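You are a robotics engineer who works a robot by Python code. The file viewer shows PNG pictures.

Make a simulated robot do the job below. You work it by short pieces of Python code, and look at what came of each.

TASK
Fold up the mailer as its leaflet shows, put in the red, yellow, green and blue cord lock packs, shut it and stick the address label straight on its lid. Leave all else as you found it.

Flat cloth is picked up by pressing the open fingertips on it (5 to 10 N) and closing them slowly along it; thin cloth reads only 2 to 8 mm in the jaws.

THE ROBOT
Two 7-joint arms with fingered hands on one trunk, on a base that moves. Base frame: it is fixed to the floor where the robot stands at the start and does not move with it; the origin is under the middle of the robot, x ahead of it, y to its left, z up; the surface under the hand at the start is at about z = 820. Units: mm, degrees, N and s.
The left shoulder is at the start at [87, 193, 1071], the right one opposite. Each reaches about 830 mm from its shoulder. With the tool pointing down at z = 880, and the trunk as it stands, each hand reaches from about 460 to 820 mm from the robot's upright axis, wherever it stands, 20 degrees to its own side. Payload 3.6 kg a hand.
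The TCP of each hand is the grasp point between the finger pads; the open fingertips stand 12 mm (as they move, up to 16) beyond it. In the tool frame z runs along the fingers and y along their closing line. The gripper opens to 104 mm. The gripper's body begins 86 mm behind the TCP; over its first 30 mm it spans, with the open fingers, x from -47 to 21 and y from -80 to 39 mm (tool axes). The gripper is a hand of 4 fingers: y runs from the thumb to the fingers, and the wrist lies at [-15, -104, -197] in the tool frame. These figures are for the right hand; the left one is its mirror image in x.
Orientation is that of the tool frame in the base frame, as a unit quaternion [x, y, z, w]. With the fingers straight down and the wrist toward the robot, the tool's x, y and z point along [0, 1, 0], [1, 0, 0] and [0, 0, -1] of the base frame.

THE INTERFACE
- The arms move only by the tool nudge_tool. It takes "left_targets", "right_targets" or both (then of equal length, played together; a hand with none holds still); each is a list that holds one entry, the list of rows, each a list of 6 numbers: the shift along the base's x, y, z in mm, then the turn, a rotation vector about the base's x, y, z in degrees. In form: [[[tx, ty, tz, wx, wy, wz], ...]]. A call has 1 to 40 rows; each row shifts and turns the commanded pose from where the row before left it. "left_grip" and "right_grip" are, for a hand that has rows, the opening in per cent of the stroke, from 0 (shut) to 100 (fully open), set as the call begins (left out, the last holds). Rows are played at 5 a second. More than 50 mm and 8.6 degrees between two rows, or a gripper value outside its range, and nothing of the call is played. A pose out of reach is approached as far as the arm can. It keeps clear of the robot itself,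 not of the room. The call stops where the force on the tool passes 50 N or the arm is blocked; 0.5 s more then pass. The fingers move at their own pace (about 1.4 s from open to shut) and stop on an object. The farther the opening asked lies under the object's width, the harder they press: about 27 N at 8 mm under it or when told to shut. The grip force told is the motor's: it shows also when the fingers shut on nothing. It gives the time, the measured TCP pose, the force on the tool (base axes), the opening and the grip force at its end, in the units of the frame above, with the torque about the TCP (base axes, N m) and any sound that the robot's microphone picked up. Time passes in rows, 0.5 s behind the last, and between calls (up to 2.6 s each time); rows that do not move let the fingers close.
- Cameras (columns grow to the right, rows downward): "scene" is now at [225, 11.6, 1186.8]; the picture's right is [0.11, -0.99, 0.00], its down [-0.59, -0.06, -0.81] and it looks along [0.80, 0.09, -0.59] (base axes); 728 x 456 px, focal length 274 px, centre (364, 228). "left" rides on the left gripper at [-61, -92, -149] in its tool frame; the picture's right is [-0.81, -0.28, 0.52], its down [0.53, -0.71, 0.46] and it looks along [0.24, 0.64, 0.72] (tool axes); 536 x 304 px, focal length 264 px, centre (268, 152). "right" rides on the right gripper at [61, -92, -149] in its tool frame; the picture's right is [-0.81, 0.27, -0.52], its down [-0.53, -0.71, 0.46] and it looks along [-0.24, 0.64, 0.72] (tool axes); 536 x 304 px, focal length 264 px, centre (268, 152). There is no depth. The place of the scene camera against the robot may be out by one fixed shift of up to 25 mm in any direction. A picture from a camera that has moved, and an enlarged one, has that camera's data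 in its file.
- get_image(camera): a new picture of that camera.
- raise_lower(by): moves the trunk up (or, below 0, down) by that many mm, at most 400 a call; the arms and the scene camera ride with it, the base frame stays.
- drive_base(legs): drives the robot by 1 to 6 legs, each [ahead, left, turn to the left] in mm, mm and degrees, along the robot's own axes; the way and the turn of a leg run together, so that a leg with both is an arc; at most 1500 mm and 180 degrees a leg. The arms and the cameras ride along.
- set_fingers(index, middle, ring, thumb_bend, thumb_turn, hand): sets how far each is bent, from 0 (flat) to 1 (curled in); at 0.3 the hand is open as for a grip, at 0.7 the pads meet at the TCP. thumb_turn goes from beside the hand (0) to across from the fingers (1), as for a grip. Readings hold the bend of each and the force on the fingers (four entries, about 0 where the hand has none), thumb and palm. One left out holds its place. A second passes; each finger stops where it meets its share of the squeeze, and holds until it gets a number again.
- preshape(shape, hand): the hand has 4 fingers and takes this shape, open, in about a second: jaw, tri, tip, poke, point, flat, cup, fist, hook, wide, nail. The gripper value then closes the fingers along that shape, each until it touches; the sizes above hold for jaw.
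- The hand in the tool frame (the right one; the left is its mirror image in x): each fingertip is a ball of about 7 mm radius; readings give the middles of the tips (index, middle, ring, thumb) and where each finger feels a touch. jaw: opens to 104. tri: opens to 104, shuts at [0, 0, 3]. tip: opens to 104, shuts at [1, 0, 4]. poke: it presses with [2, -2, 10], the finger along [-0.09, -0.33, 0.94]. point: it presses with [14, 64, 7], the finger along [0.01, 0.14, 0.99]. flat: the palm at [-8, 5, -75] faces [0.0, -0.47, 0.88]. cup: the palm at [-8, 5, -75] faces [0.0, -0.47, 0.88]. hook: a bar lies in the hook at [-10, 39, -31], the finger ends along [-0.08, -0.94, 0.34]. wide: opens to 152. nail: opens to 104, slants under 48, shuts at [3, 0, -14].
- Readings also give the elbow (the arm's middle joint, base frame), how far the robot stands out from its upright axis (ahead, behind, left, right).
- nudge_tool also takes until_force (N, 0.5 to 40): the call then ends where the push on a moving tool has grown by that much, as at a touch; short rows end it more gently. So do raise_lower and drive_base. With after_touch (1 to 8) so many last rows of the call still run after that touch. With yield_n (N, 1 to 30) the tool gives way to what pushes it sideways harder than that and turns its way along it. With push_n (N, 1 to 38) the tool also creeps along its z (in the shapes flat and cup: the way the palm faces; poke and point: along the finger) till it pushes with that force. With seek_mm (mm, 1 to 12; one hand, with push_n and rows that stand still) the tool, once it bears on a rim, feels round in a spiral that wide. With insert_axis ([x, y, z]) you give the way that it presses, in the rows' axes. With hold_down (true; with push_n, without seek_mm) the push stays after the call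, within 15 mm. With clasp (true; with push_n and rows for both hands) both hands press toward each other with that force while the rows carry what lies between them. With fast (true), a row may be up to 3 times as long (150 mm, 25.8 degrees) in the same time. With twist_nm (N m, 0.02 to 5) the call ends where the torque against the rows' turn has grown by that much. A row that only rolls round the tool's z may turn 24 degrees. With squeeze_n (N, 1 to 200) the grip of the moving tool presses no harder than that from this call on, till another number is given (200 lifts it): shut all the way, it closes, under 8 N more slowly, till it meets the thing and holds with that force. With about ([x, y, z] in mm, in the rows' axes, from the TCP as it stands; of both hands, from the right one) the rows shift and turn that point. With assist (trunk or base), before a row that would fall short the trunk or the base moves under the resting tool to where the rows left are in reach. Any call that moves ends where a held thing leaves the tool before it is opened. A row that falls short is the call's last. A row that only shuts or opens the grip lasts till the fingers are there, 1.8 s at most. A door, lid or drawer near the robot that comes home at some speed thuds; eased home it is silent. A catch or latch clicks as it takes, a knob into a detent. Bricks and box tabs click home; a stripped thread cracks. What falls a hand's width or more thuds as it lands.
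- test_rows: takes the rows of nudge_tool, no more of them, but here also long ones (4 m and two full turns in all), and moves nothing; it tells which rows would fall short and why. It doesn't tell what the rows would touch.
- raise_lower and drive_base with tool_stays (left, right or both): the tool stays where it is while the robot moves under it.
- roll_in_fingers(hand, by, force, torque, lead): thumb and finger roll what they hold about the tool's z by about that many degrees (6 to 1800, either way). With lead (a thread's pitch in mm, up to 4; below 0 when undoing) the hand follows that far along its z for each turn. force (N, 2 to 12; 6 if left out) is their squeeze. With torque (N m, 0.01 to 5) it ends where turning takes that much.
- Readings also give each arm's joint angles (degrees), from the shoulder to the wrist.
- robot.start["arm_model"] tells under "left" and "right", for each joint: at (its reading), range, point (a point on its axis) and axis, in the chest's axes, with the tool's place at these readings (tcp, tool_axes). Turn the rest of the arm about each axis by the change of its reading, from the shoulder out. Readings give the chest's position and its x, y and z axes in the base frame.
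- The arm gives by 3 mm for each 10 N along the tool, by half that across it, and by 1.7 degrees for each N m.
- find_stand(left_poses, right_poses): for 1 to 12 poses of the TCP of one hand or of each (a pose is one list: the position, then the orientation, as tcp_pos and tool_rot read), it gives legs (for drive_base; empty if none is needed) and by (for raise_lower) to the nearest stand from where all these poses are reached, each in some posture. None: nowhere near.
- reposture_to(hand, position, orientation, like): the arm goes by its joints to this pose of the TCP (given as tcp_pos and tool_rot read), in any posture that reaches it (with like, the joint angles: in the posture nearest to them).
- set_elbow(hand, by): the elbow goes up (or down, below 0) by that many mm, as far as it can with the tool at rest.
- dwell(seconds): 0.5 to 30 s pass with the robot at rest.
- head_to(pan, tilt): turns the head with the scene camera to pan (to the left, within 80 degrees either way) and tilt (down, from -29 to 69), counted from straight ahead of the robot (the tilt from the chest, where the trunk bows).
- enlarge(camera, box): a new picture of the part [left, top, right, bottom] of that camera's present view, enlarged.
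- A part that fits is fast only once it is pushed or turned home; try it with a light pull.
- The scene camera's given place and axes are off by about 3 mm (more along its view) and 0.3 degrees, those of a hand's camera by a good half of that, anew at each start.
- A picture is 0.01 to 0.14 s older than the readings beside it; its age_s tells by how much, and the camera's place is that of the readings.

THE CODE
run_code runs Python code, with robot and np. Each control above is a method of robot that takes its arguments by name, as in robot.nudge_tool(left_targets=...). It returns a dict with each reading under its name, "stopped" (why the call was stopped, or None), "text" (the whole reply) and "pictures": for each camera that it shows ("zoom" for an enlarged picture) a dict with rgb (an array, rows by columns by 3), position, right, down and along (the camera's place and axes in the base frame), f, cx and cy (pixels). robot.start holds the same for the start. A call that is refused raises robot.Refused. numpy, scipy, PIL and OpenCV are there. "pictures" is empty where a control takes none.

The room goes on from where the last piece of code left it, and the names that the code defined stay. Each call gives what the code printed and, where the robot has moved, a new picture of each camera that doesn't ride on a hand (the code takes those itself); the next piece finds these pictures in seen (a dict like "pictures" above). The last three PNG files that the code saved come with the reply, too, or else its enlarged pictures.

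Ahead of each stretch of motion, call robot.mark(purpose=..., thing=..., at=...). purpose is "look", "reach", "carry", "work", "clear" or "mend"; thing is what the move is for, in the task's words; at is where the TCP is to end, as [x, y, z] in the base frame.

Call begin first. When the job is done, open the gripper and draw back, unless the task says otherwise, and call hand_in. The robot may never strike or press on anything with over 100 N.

Request:
begin()

```text
The code runs in /workdir/runs/start0.
time_s: 0.0
left_tcp_pos: [463.4, 340.6, 1042.7]
left_tool_rot: [0.707, 0.707, 0.0, 0.0]
left_contact_force: [-0.4, 0.3, 0.9]
left_ft_torque: [-0.04, 0.02, -0.01]
left_gripper_width: 103.7
left_finger_force: 0.0
left_shape: jaw
left_bend: [0.3, 0.3, 0.3, 0.3, 0.97]
left_finger forces: [0.1, 0.0, 0.0, 0.1, 0.1, 0.0]
left_fingertips: [[-6.4, 57.4, 2.7], [11.4, 58.9, 4.1], [28.1, 60.3, -0.3], [-0.2, -59.1, 2.4]]
left_joint angles: [89.9, 64.2, -8.7, 117.9, 72.8, -111.0, 30.9]
left_elbow: [215.6, 472.7, 1014.2]
right_tcp_pos: [407.8, -98.5, 1076.0]
right_tool_rot: [0.707, 0.707, 0.0, 0.001]
right_contact_force: [-0.3, -0.6, 0.0]
right_ft_torque: [-0.01, -0.02, 0.02]
right_gripper_width: 103.4
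right_finger_force: 0.0
right_shape: jaw
right_bend: [0.3, 0.3, 0.3, 0.3, 0.97]
right_finger forces: [0.0, 0.1, 0.0, 0.0, 0.0, 0.0]
right_fingertips: [[5.5, 58.0, 3.3], [-11.3, 59.1, 4.2], [-28.0, 58.3, 0.3], [0.1, -58.9, 1.9]]
right_joint angles: [137.2, 39.1, -56.6, 130.0, -93.6, 115.2, -95.4]
right_elbow: [333.2, -367.2, 1144.4]
trunk travel left (down, up): [-300.0, 236.0]
robot x, y, heading: [-1.6, 1.5, -0.1]
stands out: [539.0, 284.0, 549.0, 444.0]
chest position: [70.6, 0.2, 1081.7]
chest axes: [[0.8266, 0.0, -0.5628], [0.0, 1.0, 0.0], [0.5628, 0.0, 0.8266]]
head pan, tilt: [6.2, 36.1]
at 0 s; pictures: scene
```

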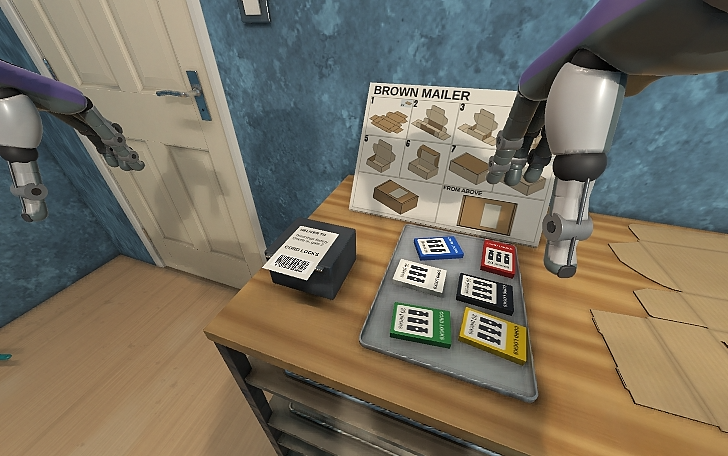

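```python
from PIL import Image
import json
print(robot.start.keys())
print(robot.start['arm_model'])
def save(p,name,scale=1):
    im=Image.fromarray(np.asarray(p['rgb']).astype(np.uint8))
    if scale!=1: im=im.resize((int(im.width*scale),int(im.height*scale)),Image.LANCZOS)
    im.save(name)
r=robot.enlarge(camera='scene',box=[345,75,565,250]); save(r['pictures']['zoom'],'a.png'); print(r['text'])
r=robot.get_image(camera='right'); save(r['pictures']['right'],'b.png',2)
r=robot.get_image(camera='left'); save(r['pictures']['left'],'c.png',2)
```

```text
dict_keys(['stopped', 'text', 'time_s', 'left_tcp_pos', 'left_tool_rot', 'left_contact_force', 'left_ft_torque', 'left_gripper_width', 'left_finger_force', 'left_shape', 'left_bend', 'left_finger forces', 'left_fingertips', 'left_joint angles', 'left_elbow', 'right_tcp_pos', 'right_tool_rot', 'right_contact_force', 'right_ft_torque', 'right_gripper_width', 'right_finger_force', 'right_shape', 'right_bend', 'right_finger forces', 'right_fingertips', 'right_joint angles', 'right_elbow', 'trunk travel left (down, up)', 'robot x, y, heading', 'stands out', 'chest position', 'chest axes', 'head pan, tilt', 'pictures', 'arm_model'])
{'left': {'at': [89.91, 64.22, -8.72, 117.92, 72.77, -110.98, 30.93], 'range': [[-66.0, 170.0], [-23.0, 147.0], [-147.0, 147.0], [2.0, 144.0], [-164.0, 164.0], [-115.0, 115.0], [-172.0, 172.0]], 'point': [[20.0, 124.6, 0.0], [20.0, 192.6, 0.0], [60.7, 276.9, -0.1], [159.7, 471.6, 28.6], [165.3, 449.7, 122.6], [149.3, 355.7, 293.6], [201.4, 355.7, 276.0]], 'axis': [[0.0, -1.0, 0.0], [0.0017, 0.0, 1.0], [-0.4349, -0.9005, 0.0007], [0.8898, -0.4298, -0.1531], [0.0816, 0.4799, -0.8735], [-0.1652, -0.8578, -0.4867], [-0.9469, 0.0001, 0.3214]], 'slides': [False, False, False, False, False, False, False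], 'tcp': [346.7, 340.7, 189.4], 'tool_axes': [[0.0, 1.0, -0.0001], [0.8266, 0.0, 0.5628], [0.5628, -0.0001, -0.8266]]}, 'right': {'at': [137.23, 39.08, -56.55, 129.98, -93.59, 115.16, -95.35], 'range': [[-66.0, 170.0], [-23.0, 147.0], [-147.0, 147.0], [2.0, 144.0], [-164.0, 164.0], [-115.0, 115.0], [-172.0, 172.0]], 'point': [[20.0, -124.6, 0.0], [20.0, -192.6, 0.0], [69.3, -251.6, 53.3], [183.1, -370.4, 200.0], [159.4, -289.3, 246.9], [86.0, -112.8, 289.3], [138.1, -112.8, 271.7]], 'axis': [[0.0, -1.0, 0.0], [0.7341, 0.0, -0.6791], [0.5271, -0.6304, 0.5698], [-0.8485, -0.4278, 0.3116], [-0.3749, 0.9014, 0.2166], [-0.3197, 0.0936, -0.9429], [0.947, -0.0006, -0.3212]], 'slides': [False, False, False, False, False, False, False], 'tcp': [283.4, -97.9, 185.1], 'tool_axes': [[0.0007, 1.0, 0.0001], [0.8264, -0.0006, 0.563], [0.563, -0.0003, -0.8264]]}}
2.61 times; it has an f, cx and cy of its own
at 0 s; pictures: a.png, b.png, c.png
```

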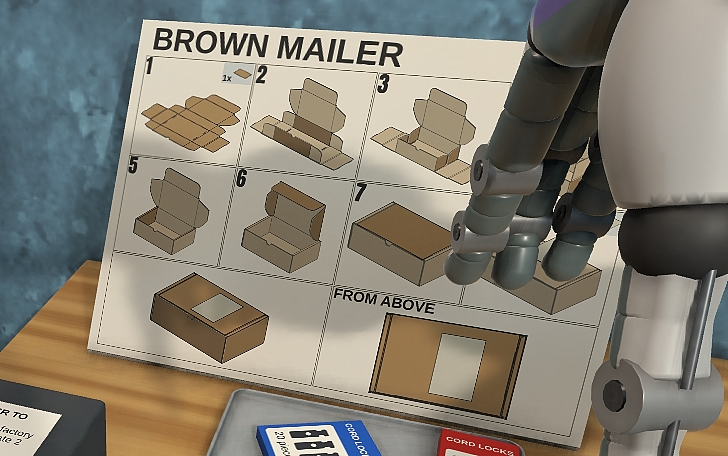

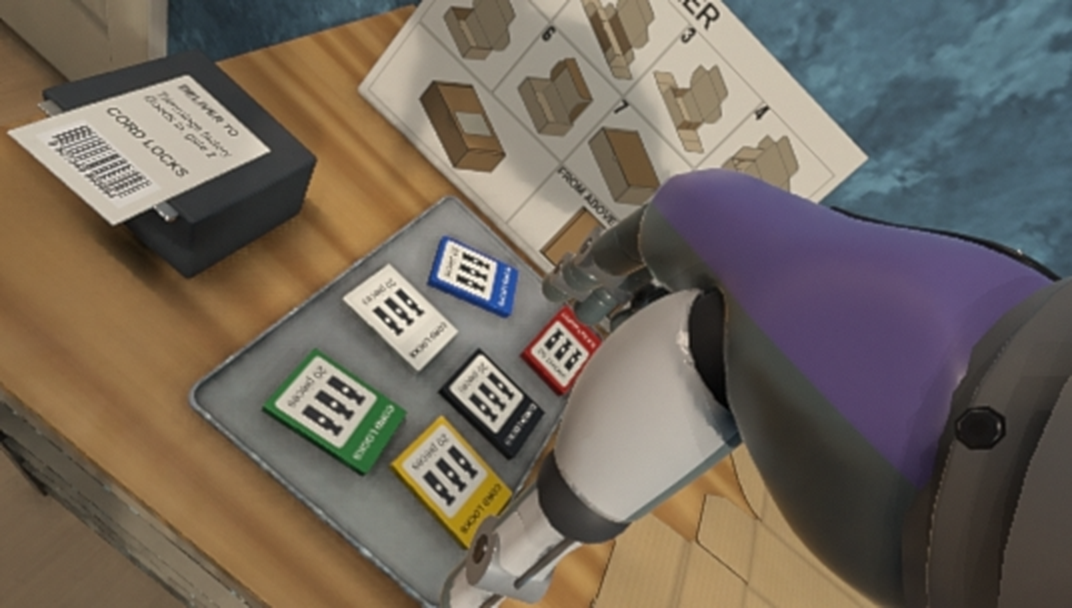

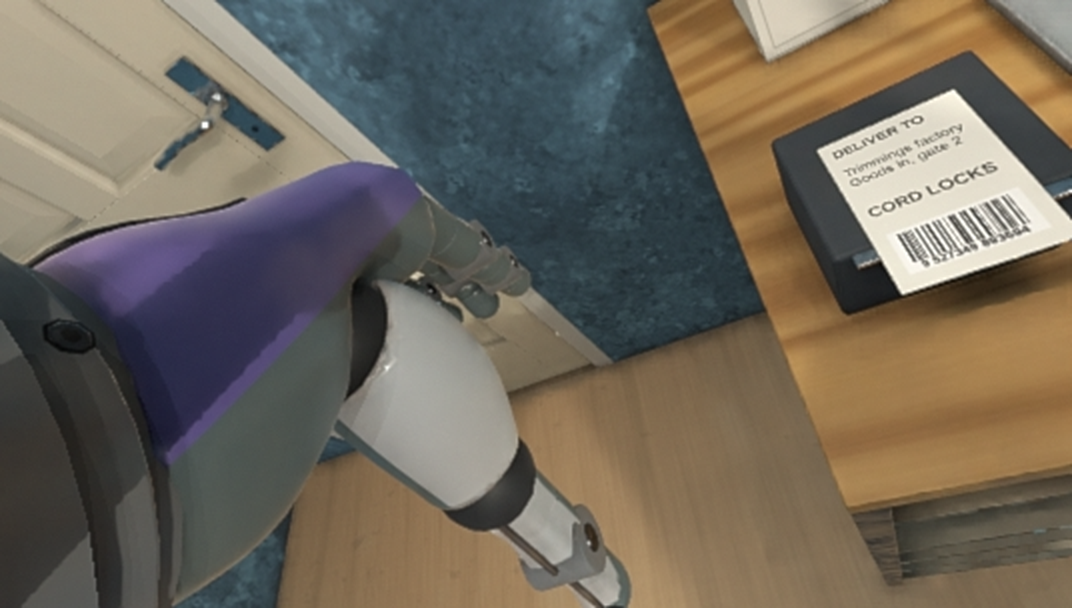

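```python
r=robot.enlarge(camera='scene',box=[360,92,470,161]); save(r['pictures']['zoom'],'a.png'); 
r=robot.enlarge(camera='scene',box=[430,95,540,164]); save(r['pictures']['zoom'],'b.png'); 
r=robot.enlarge(camera='scene',box=[355,128,465,197]); save(r['pictures']['zoom'],'c.png'); 
S0=robot.start['pictures']['scene']
print({k:v for k,v in S0.items() if k!='rgb'})
R0=robot.get_image(camera='right')['pictures']['right']
L0=robot.get_image(camera='left')['pictures']['left']
```

```text
{'position': array([ 225. ,   11.6, 1186.8]), 'right': array([ 0.1072, -0.9942,  0.    ]), 'down': array([-0.5859, -0.0632, -0.8079]), 'along': array([ 0.8033,  0.0866, -0.5893]), 'f': 273.6, 'cx': 364.0, 'cy': 228.0, 'age_s': 0.023}
at 0 s; pictures: a.png, b.png, c.png
```

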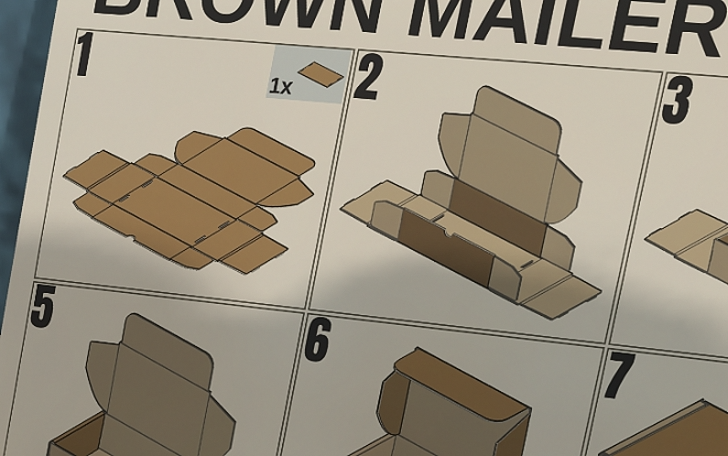

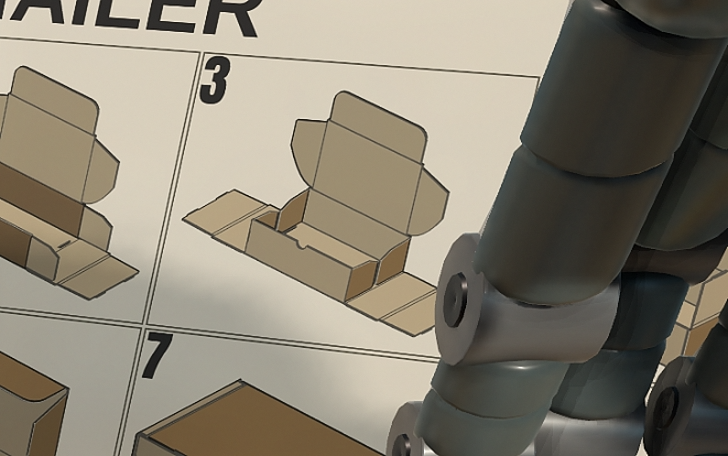

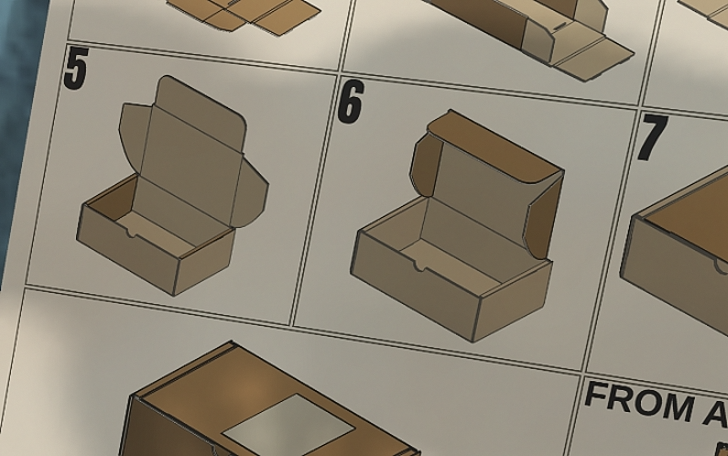

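```python
r=robot.enlarge(camera='scene',box=[435,165,545,234]); save(r['pictures']['zoom'],'a.png'); 
r=robot.enlarge(camera='right',box=[315,30,435,110]); save(r['pictures']['zoom'],'b.png',1.5); 
r=robot.enlarge(camera='scene',box=[355,160,465,229]); save(r['pictures']['zoom'],'c.png'); 
```

```text
at 0 s; pictures: a.png, b.png, c.png
```

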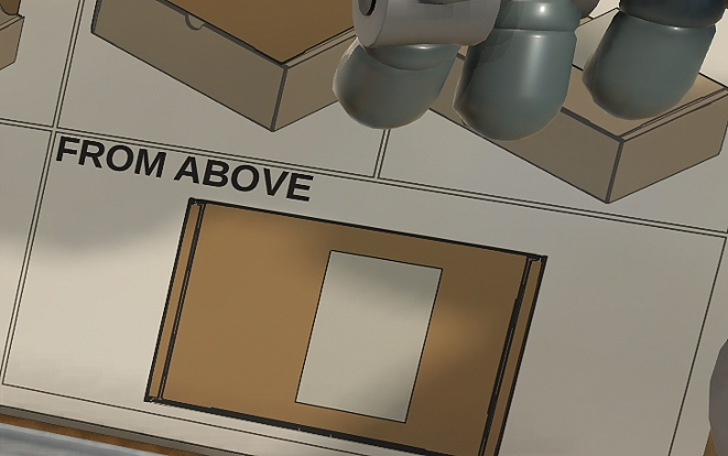

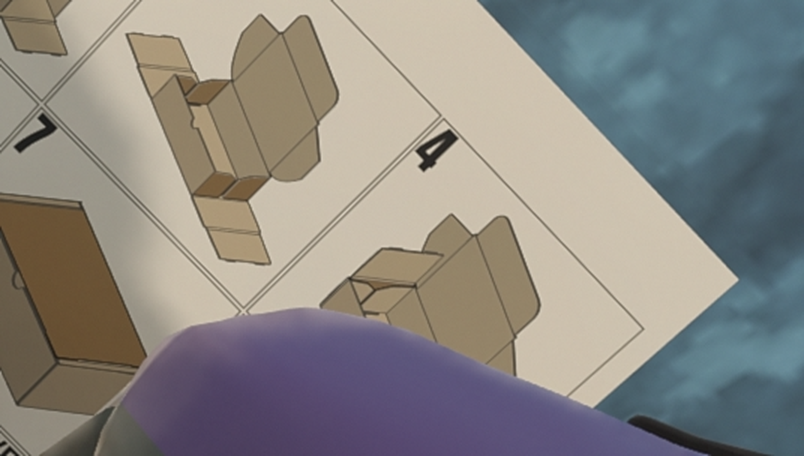

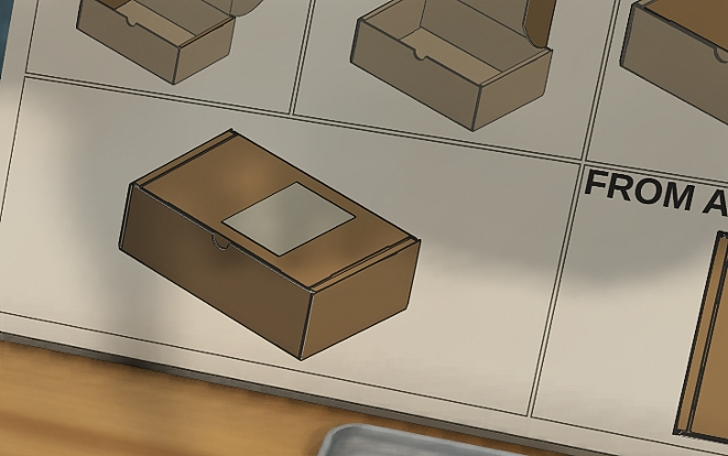

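```python
robot.mark(purpose='look',thing='mailer',at=[407.8,-98.5,1076.0])
r=robot.head_to(pan=-48,tilt=45)
print(r['text'])
S1=r['pictures']['scene']
print({k:v for k,v in S1.items() if k!='rgb'})
```

```text
time_s: 1.6
left_tcp_pos: [463.4, 340.6, 1042.7]
left_tool_rot: [0.707, 0.707, 0.0, 0.0]
left_contact_force: [0.4, -0.1, -1.3]
left_ft_torque: [-0.02, -0.01, 0.02]
left_gripper_width: 103.7
left_finger_force: 0.1
left_shape: jaw
left_bend: [0.3, 0.3, 0.3, 0.3, 0.97]
left_finger forces: [0.0, 0.0, 0.0, 0.1, 0.0, 0.0]
left_fingertips: [[-6.4, 57.4, 2.7], [11.4, 58.9, 4.1], [28.1, 60.3, -0.3], [-0.2, -59.1, 2.4]]
left_joint angles: [89.9, 64.2, -8.7, 117.9, 72.8, -111.0, 30.9]
left_elbow: [215.6, 472.7, 1014.2]
right_tcp_pos: [407.8, -98.5, 1076.0]
right_tool_rot: [0.707, 0.707, 0.0, 0.001]
right_contact_force: [-0.4, 0.1, 0.7]
right_ft_torque: [-0.02, 0.0, -0.02]
right_gripper_width: 103.4
right_finger_force: 0.0
right_shape: jaw
right_bend: [0.3, 0.3, 0.3, 0.3, 0.97]
right_finger forces: [0.1, 0.0, 0.0, 0.0, 0.0, 0.0]
right_fingertips: [[5.5, 58.0, 3.3], [-11.3, 59.1, 4.2], [-28.0, 58.3, 0.3], [0.1, -58.9, 1.9]]
right_joint angles: [137.2, 39.1, -56.6, 130.0, -93.6, 115.2, -95.4]
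right_elbow: [333.2, -367.2, 1144.4]
trunk travel left (down, up): [-300.0, 236.0]
robot x, y, heading: [-1.6, 1.5, -0.1]
stands out: [539.0, 284.0, 548.0, 444.0]
chest position: [70.6, 0.2, 1081.7]
chest axes: [[0.8266, 0.0, -0.5628], [0.0, 1.0, 0.0], [0.5628, 0.0, 0.8266]]
head pan, tilt: [-42.8, 44.2]
cut short: leg 1
Traceback (most recent call last):
  File "code4", line 5, in <module>
    S1=r['pictures']['scene']
       ~~~~~~~~~~~~~^^^^^^^^^
KeyError: 'scene'
at 2 s; pictures: scene
```

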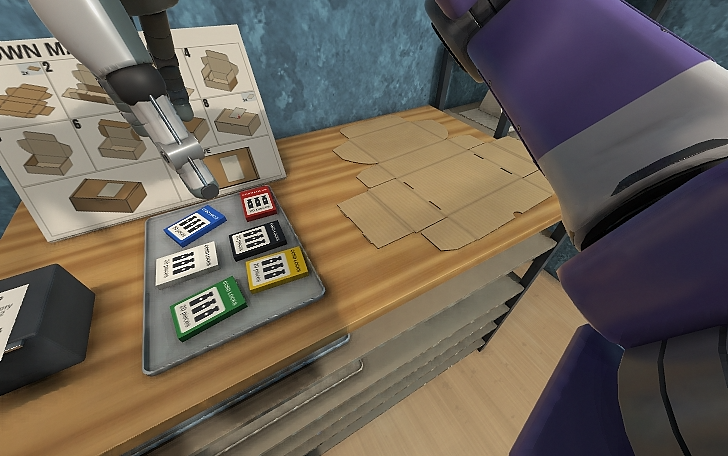

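```python
from scipy.spatial.transform import Rotation as Rot
import cv2
np.set_printoptions(precision=1,suppress=True,linewidth=160)
S1=seen['scene']
print({k:v for k,v in S1.items() if k!='rgb'})
def ray(p,u,v):
    d=np.array(p['along'])+np.array(p['right'])*(u-p['cx'])/p['f']+np.array(p['down'])*(v-p['cy'])/p['f']
    return np.array(p['position'],float),d/np.linalg.norm(d)
def onz(p,u,v,z=820):
    o,d=ray(p,u,v); return o+d*(z-o[2])/d[2]
def proj(p,X):
    d=np.array(X,float)-np.array(p['position']); z=d@np.array(p['along'])
    return np.stack([p['cx']+p['f']*(d@np.array(p['right']))/z,p['cy']+p['f']*(d@np.array(p['down']))/z],-1)
def tri(obs):
    A=np.zeros((3,3));b=np.zeros(3)
    for p,u,v in obs:
        o,d=ray(p,u,v);M=np.eye(3)-np.outer(d,d);A+=M;b+=M@o
    X=np.linalg.solve(A,b)
    return X,[np.round(proj(p,X)-[u,v],1) for p,u,v in obs]
def ortho(p,x0,x1,y0,y1,z=820,s=1.5,grid=50):
    # top view: up = +x, left = +y
    H=int((x1-x0)*s);W=int((y1-y0)*s)
    xs=x1-(np.arange(H)+.5)/s; ys=y1-(np.arange(W)+.5)/s
    X=np.stack(np.broadcast_arrays(xs[:,None],ys[None,:],z),-1).astype(float)
    uv=proj(p,X).astype(np.float32)-0.5
    im=cv2.remap(np.asarray(p['rgb']).astype(np.uint8),uv[...,0],uv[...,1],cv2.INTER_CUBIC)
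    if grid:
        for x in np.arange(np.ceil(x0/grid)*grid,x1,grid):
            v=int((x1-x)*s); cv2.line(im,(0,v),(8,v),(255,0,0),1); cv2.putText(im,str(int(x)),(10,v+4),0,0.4,(255,255,0),1)
            for y in np.arange(np.ceil(y0/grid)*grid,y1,grid): cv2.circle(im,(int((y1-y)*s),v),1,(255,0,0),-1)
        for y in np.arange(np.ceil(y0/grid)*grid,y1,grid):
            u=int((y1-y)*s); cv2.line(im,(u,0),(u,8),(255,0,0),1); cv2.putText(im,str(int(y)),(u-15,20),0,0.4,(255,255,0),1)
    return im
Image.fromarray(ortho(S1,250,950,-1000,300,s=1)).save('a.png')
r=robot.enlarge(camera='scene',box=[320,100,570,257]); Z1=r['pictures']['zoom']; save(Z1,'b.png',1.5)
r=robot.enlarge(camera='scene',box=[165,40,295,160]); save(r['pictures']['zoom'],'c.png',1.5)
```

```text
{'position': array([ 191.2,  -67.9, 1172.1]), 'right': array([-0.7, -0.7,  0. ]), 'down': array([-0.5,  0.5, -0.7]), 'along': array([ 0.5, -0.5, -0.7]), 'f': 273.6, 'cx': 364.0, 'cy': 228.0, 'age_s': 0.022}
at 2 s; pictures: a.png, b.png, c.png
```

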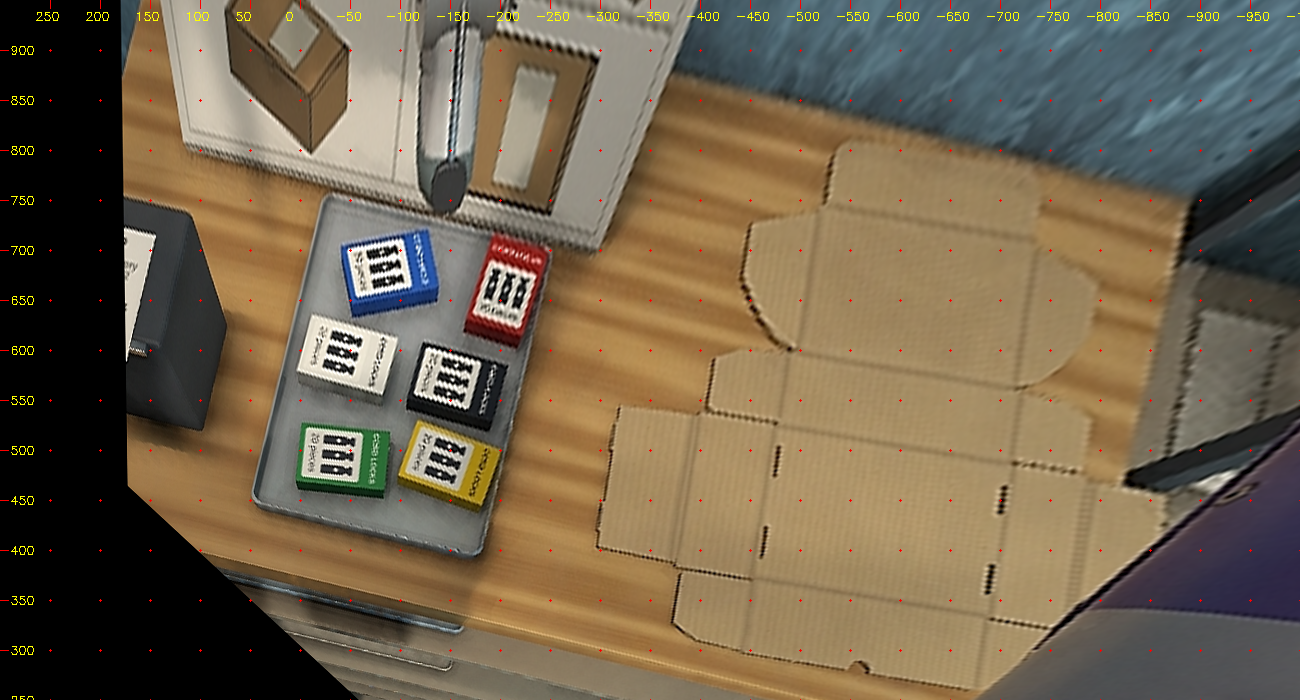

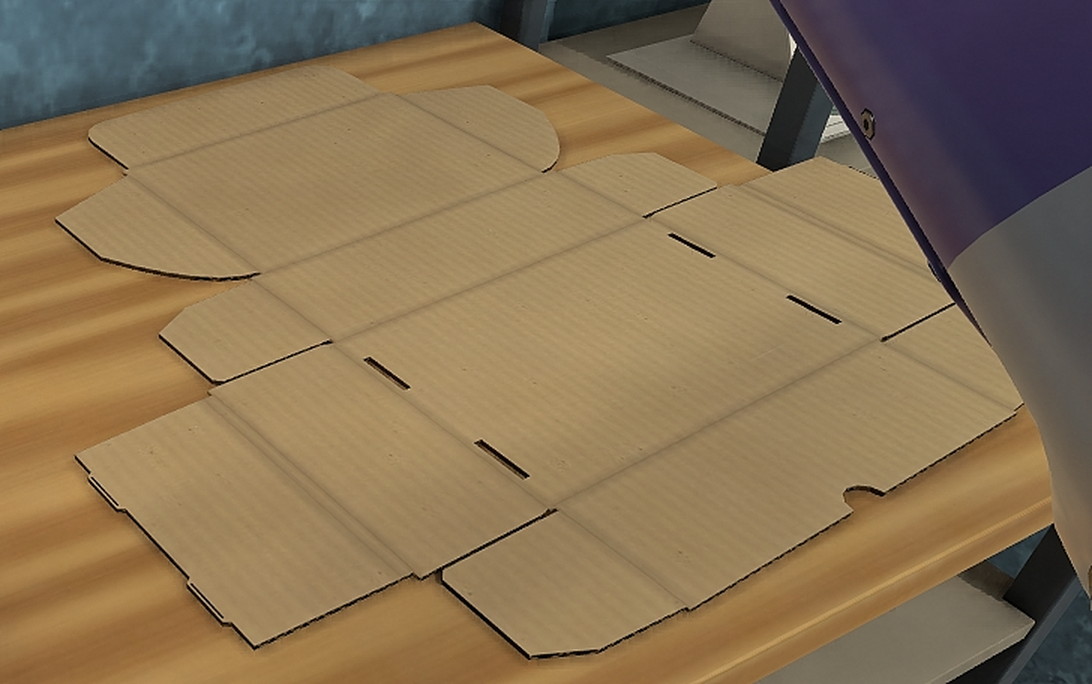

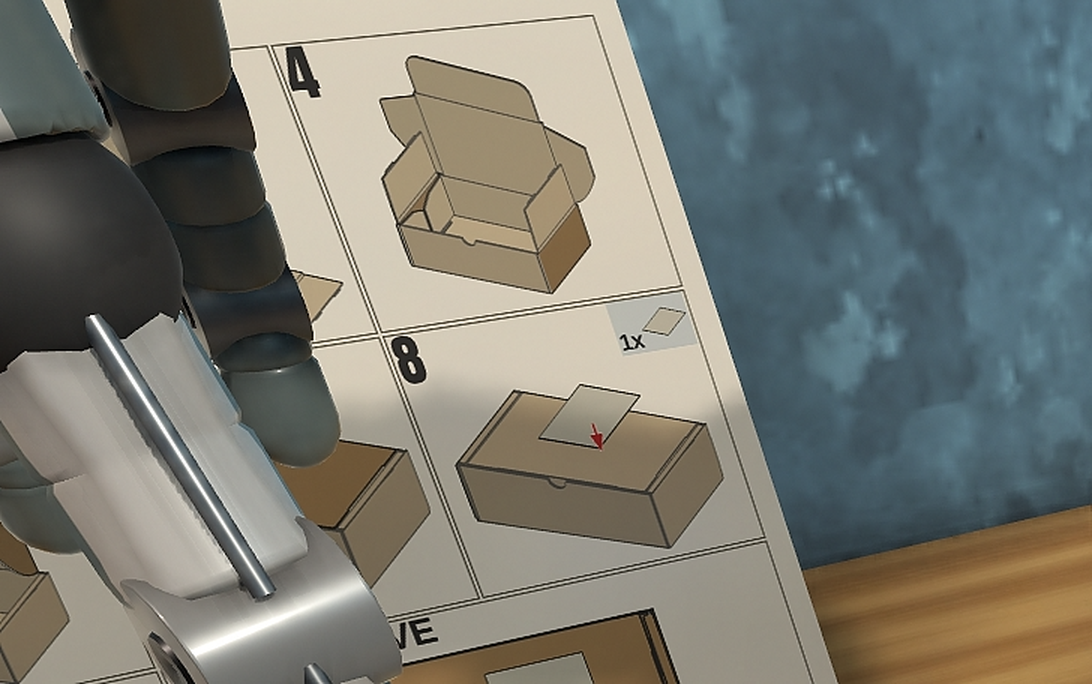

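```python
import time
r=robot.enlarge(camera='scene',box=[130,170,340,380]); ZS=r['pictures']['zoom']; save(ZS,'a.png',2)
r=robot.enlarge(camera='right',box=[90,90,310,300]); ZR=r['pictures']['zoom']; save(ZR,'b.png',2)
print(ZS['rgb'].shape,ZR['rgb'].shape)
for p in (S0,S1,R0,L0): print(np.round(p['position'],1).tolist(),np.round(p['along'],4).tolist())
```

```text
(456, 728, 3) (304, 536, 3)
[225.0, 11.6, 1186.8] [0.8033, 0.0866, -0.5893]
[191.2, -67.9, 1172.1] [0.5258, -0.4872, -0.6972]
[317.6, -36.4, 1225.4] [0.6444, -0.2433, -0.7249]
[370.9, 279.8, 1192.6] [0.6454, 0.243, -0.7242]
at 2 s; pictures: a.png, b.png
```

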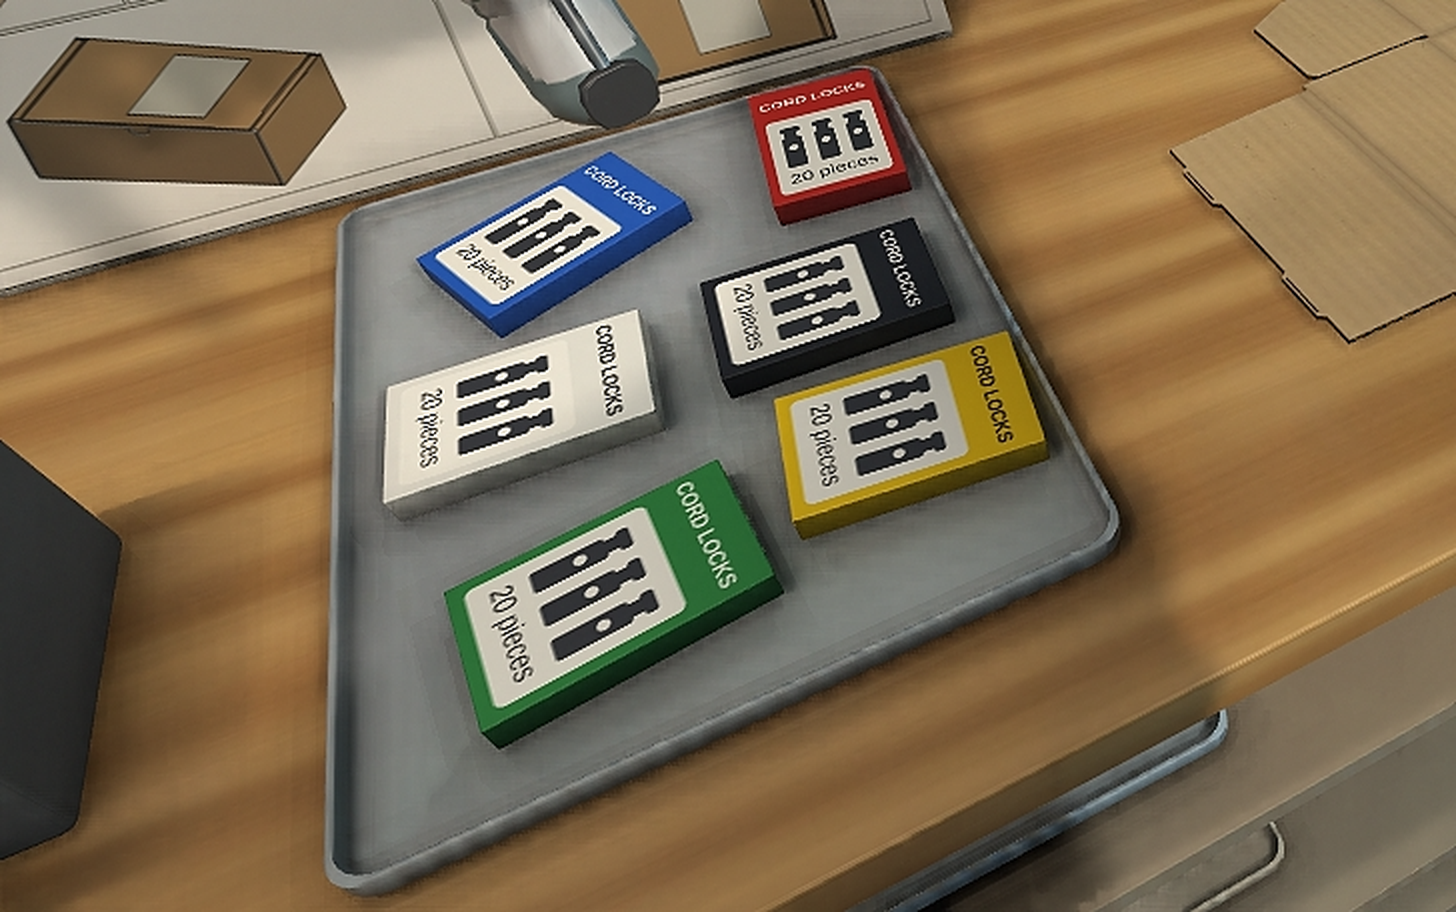

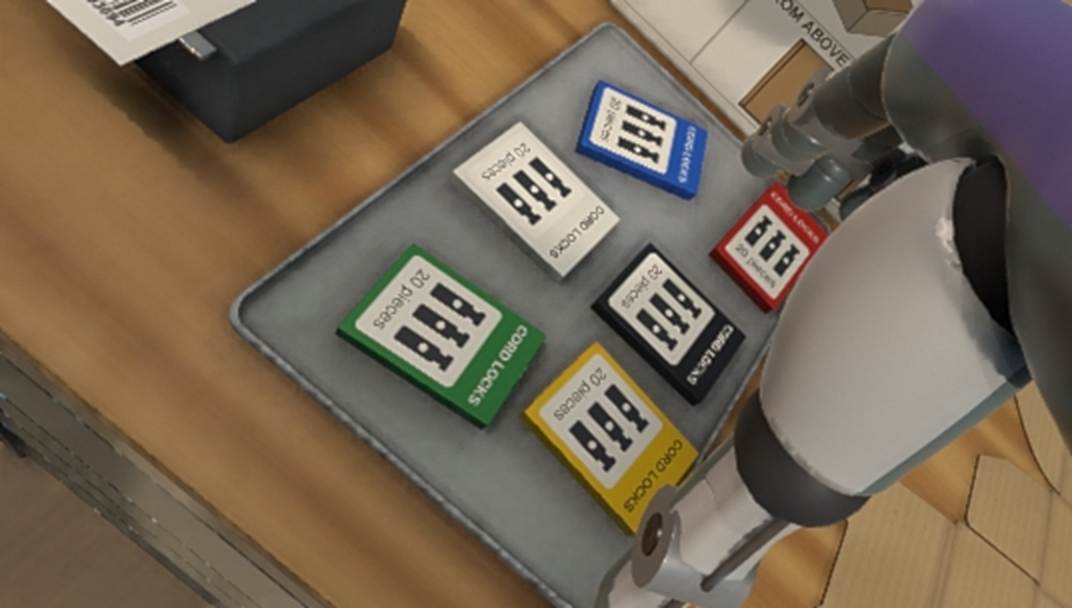

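```python
def patch(p,c,half=40,s=4):
    return ortho(p,c[0]-half,c[0]+half,c[1]-half,c[1]+half,z=c[2],s=s,grid=0)
def match(pref,p,c,half=30,s=4,search=40):
    a=cv2.cvtColor(patch(pref,c,half,s),cv2.COLOR_RGB2GRAY).astype(np.float32)
    b=cv2.cvtColor(patch(p,c,half+search,s),cv2.COLOR_RGB2GRAY).astype(np.float32)
    a=cv2.GaussianBlur(a,(0,0),3);b=cv2.GaussianBlur(b,(0,0),3)
    m=cv2.matchTemplate(b,a,cv2.TM_CCOEFF_NORMED); _,mx,_,loc=cv2.minMaxLoc(m)
    d=np.array([-(loc[1]/s-search),-(loc[0]/s-search),0])
    return proj(p,np.array(c)+d),mx,d
feats={}
for n,(u,v) in dict(green=(591,591),yellow=(896,422),white=(504,404),blue=(538,237),red=(826,139),black=(812,296)).items():
    c=onz(ZS,u/2,v/2,838)
    feats[n]=[('S1',proj(S1,c))]
    for nm,p in (('S0',S0),('R',ZR)):
        uv,mx,d=match(ZS,p,c,half=24,search=30); print(n,nm,c,round(mx,2),d)
        feats[n].append((nm,uv))
r=robot.enlarge(camera='left',box=[380,20,536,160]); ZL=r['pictures']['zoom']; save(ZL,'a.png',2)
r=robot.enlarge(camera='right',box=[0,20,170,140]); ZR2=r['pictures']['zoom']; save(ZR2,'b.png',2)
Image.fromarray(S0['rgb'][200:310,250:370]).resize((960,880),Image.BICUBIC).save('c.png')
```

```text
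green S0 [479.7 -38.8 838. ] 0.98 [-1.5 -1.8  0. ]
green R [479.7 -38.8 838. ] 0.98 [ -6.2 -11.    0. ]
yellow S0 [ 473.9 -141.9  838. ] 0.99 [-1.2 -1.5  0. ]
yellow R [ 473.9 -141.9  838. ] 0.98 [ -6. -11.   0.]
white S0 [576.1 -43.5 838. ] 0.97 [-1.8 -1.5  0. ]
white R [576.1 -43.5 838. ] 0.97 [ -6.2 -11.    0. ]
blue S0 [657.8 -82.5 838. ] 0.93 [-2.  -1.2  0. ]
blue R [657.8 -82.5 838. ] 0.96 [ -6.  -11.2   0. ]
red S0 [ 636.6 -199.   838. ] 0.96 [-1.5 -1.   0. ]
red R [ 636.6 -199.   838. ] 0.97 [ -5.5 -11.2   0. ]
black S0 [ 550.8 -148.9  838. ] 0.97 [-1.2 -1.2  0. ]
black R [ 550.8 -148.9  838. ] 0.97 [ -6.  -11.2   0. ]
at 2 s; pictures: a.png, b.png, c.png
```

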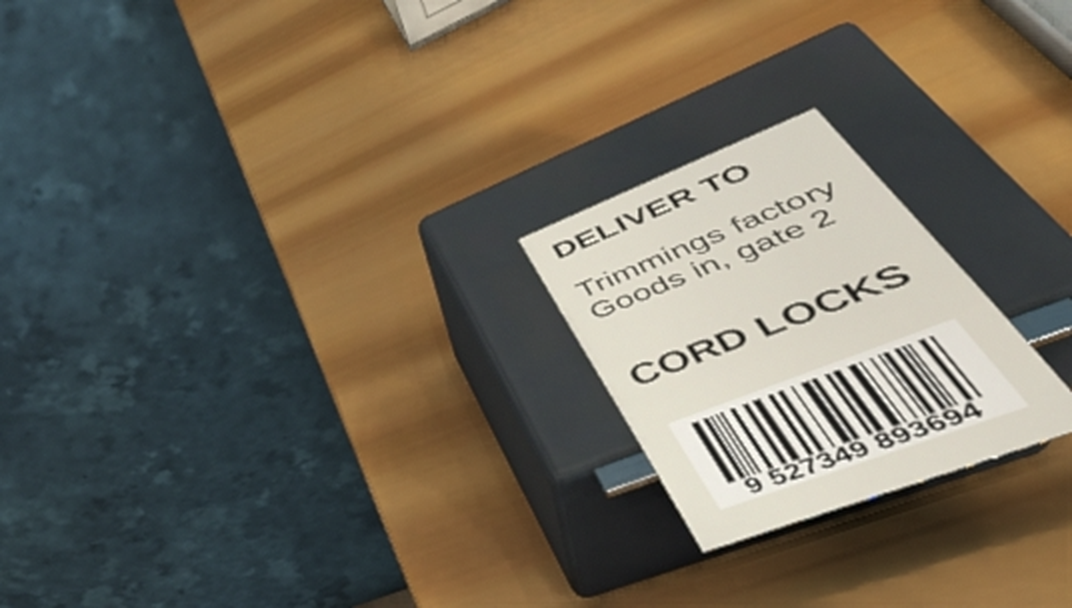

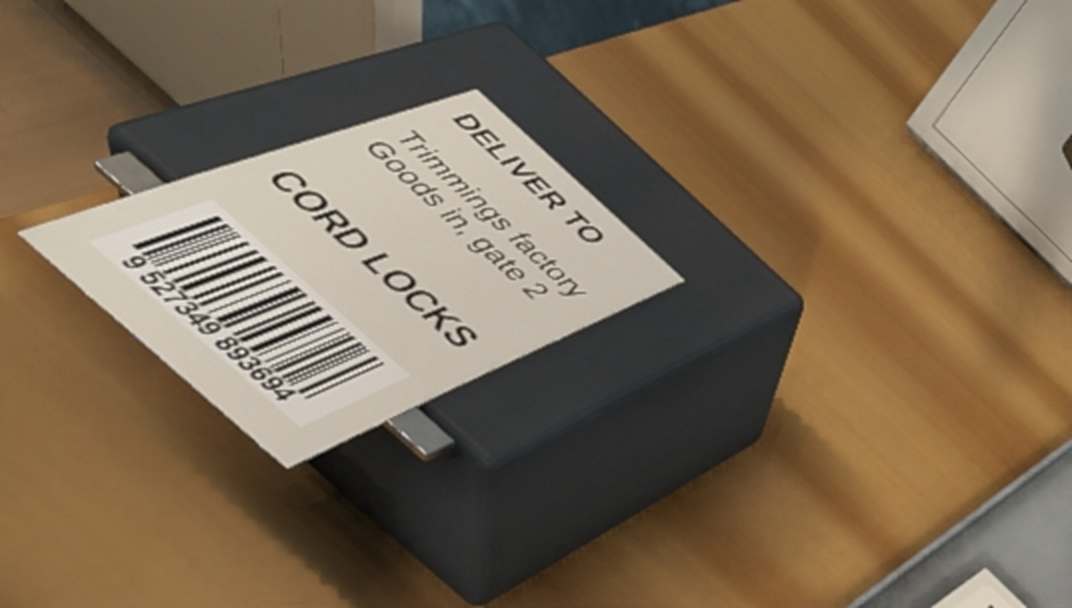

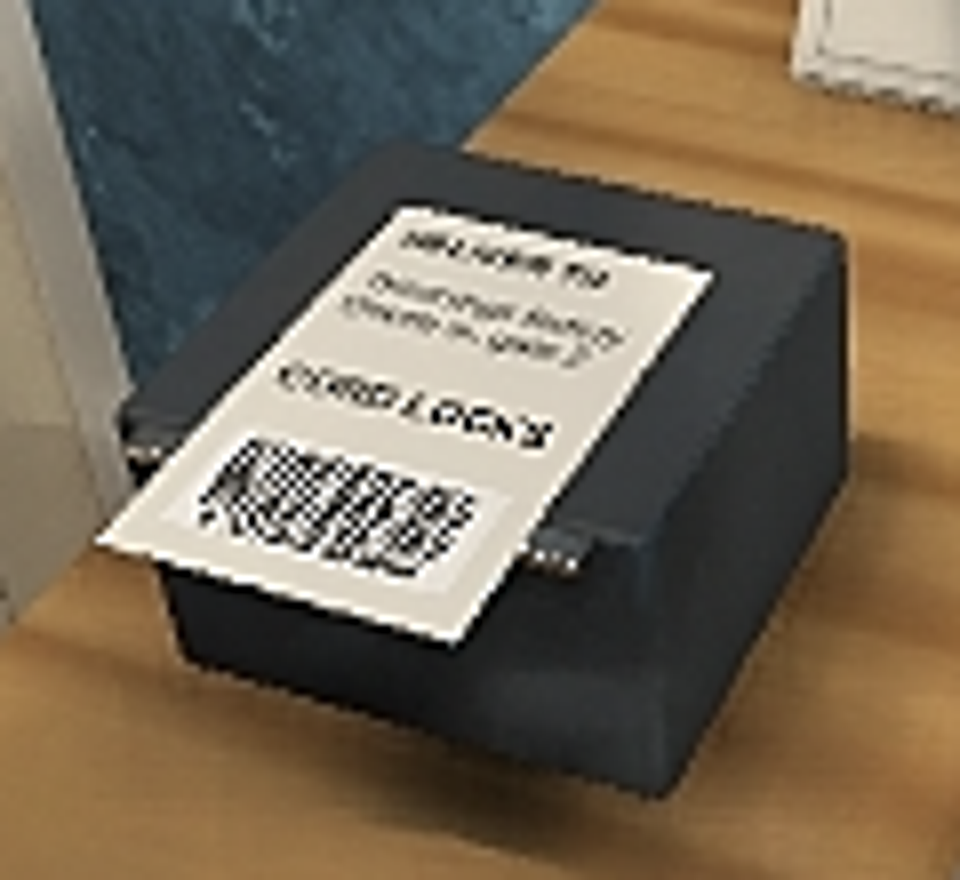

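```python
lab={'FL':((519,239),(477,89),(396,207)),'FR':((816,108),(685,281),(716,270)),'NL':((704,553),(18,231),(93,541))}
LP={}
for n,(a,b,c) in lab.items():
    X,res=tri([(ZL,a[0]/2,a[1]/2),(ZR2,b[0]/2,b[1]/2)]); LP[n]=X
    print(n,X,res, 'S0 on same z',onz(S0,250+c[0]/8,200+c[1]/8,X[2])-X)
print('NR',onz(ZR2,288/2,469/2,LP['NL'][2]))
X,res=tri([(ZL,412/2,47/2),(ZR2,908/2,133/2)]);print('leaflet corner',X,res)
X,res=tri([(ZL,608/2,494/2),(ZR2,96/2,166/2)]);print('peel edge',X,res)
from scipy.optimize import least_squares
def shifted(p,d):
    q=dict(p); q['position']=np.array(p['position'],float)+d; return q
names=list(feats)
def resid(v,mode):
    d=v[:3]; out=[]
    def sh(p):
        if mode==0: return d
        return d[0]*np.array(p['right'])+d[1]*np.array(p['down'])+d[2]*np.array(p['along'])
    for i,n in enumerate(names):
        X=np.array([v[4+2*i],v[5+2*i],v[3]])
        for nm,uv in feats[n]:
            p={'S1':shifted(S1,sh(S1)),'S0':shifted(S0,sh(S0)),'R':ZR}[nm]
            out+=list((proj(p,X)-uv)*273/p['f'])
    for n,(a,b,c) in lab.items():
        out+=list(proj(shifted(S0,sh(S0)),LP[n])-[250+c[0]/8,200+c[1]/8])
    return np.array(out)
for mode in (0,1):
    v0=[0,0,0,838]+sum([list(onz(S1,*feats[n][0][1],838)[:2]) for n in names],[])
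    s=least_squares(resid,v0,args=(mode,)); print(mode,s.x,np.round(np.sqrt(np.mean(s.fun**2)),2))
```

```text
FL [613.  162.  894.6] [array([0.6, 1. ]), array([ 0.7, -1. ])] S0 on same z [ 4.2 10.7  0. ]
FR [595.4  87.1 894.2] [array([0.7, 1.2]), array([ 0.8, -1.1])] S0 on same z [6.6 8.6 0. ]
NL [500.7 188.6 893.6] [array([0.2, 0.4]), array([ 0.4, -0.3])] S0 on same z [5.9 9.6 0. ]
NR [482.3 113.5 893.6]
leaflet corner [795.9 101.2 819.2] [array([1.3, 2.2]), array([ 1.4, -2.3])]
peel edge [527.4 194.2 892.1] [array([0.6, 0.9]), array([ 0.9, -0.9])]
0 [  -4.6  -10.     0.2  841.9  471.5  -49.5  466.  -151.5  566.9  -54.1  647.8  -92.6  627.1 -207.9  542.1 -158.5] 0.33
1 [   8.8    1.6    0.8  841.1  472.3  -47.4  467.1 -149.4  567.4  -52.   648.3  -90.6  627.9 -205.8  543.  -156.4] 1.22
at 2 s; pictures: none, as the robot has not moved
```

```python
SH=np.array([-4.6,-10.0,0.2])
HEAD=[-0.1]
def fix(p,heading=None):
    h=HEAD[0] if heading is None else heading
    return shifted(p,Rot.from_euler('z',h,degrees=True).apply(SH))
Z1c=fix(Z1)
pts=dict(bBL=(331,342),bFL=(555,511),bFR=(884,339),bBR=(645,216),fwL=(688,609),notch=(868,503),lidBL=(258,273),lidBR=(548,171),lidFL=(128,170),lidFR=(385,94),sideLB=(76,457),sideLF=(255,646),spB=(211,391),spF=(421,576),earFL1=(443,569),earFL2=(530,656),earFL3=(600,649),wingL=(56,218),tR=(474,23),post=(770,168),tfr=(1050,520))
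for n,(u,v) in pts.items(): print(n,onz(Z1c,u/1.5,v/1.5,823))
S1c=fix(S1)
Image.fromarray(ortho(S1c,-300,1000,-1900,300,z=0,s=.5,grid=200)).save('a.png')
r=robot.enlarge(camera='scene',box=[400,20,640,380]); Z=fix(r['pictures']['zoom']); save(Z,'b.png',2)
for (u,v) in [(205,331),(728,456),(540,455)]: print(onz(fix(S0),u,v,820))
for (u,v) in [(200,415),(345,330),(560,215),(430,105),(280,139)]: print(onz(S1c,u,v,820))
```

```text
bBL [ 518.8 -482.8  823. ]
bFL [ 363.8 -458.2  823. ]
bFR [ 325.9 -695.   823. ]
bBR [ 481.2 -718.1  823. ]
fwL [ 292.9 -448.   823. ]
notch [ 273.  -563.9  823. ]
lidBL [ 592.3 -503.2  823. ]
lidBR [ 554.4 -724.   823. ]
lidFL [ 735.5 -530.6  823. ]
lidFR [ 700.4 -737.3  823. ]
sideLB [ 535.4 -327.6  823. ]
sideLF [ 397.3 -306.1  823. ]
spB [ 530.1 -408.2  823. ]
spF [ 377.9 -383.8  823. ]
earFL1 [ 374.3 -393.7  823. ]
earFL2 [ 321.2 -380.6  823. ]
earFL3 [ 304.8 -403.6  823. ]
wingL [ 717.9 -459.1  823. ]
tR [ 739.9 -889.5  823. ]
post [ 461.3 -830.5  823. ]
tfr [ 214.2 -611.   823. ]
[434.2 264.7 820. ]
[ 353.4 -373.   820. ]
[ 332.9 -174.8  820. ]
[359.8   4.1 820. ]
[ 326.2 -172.7  820. ]
[ 220.1 -627.8  820. ]
[ 742.6 -902.2  820. ]
[ 870.6 -393.9  820. ]
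at 2 s; pictures: a.png, b.png
```

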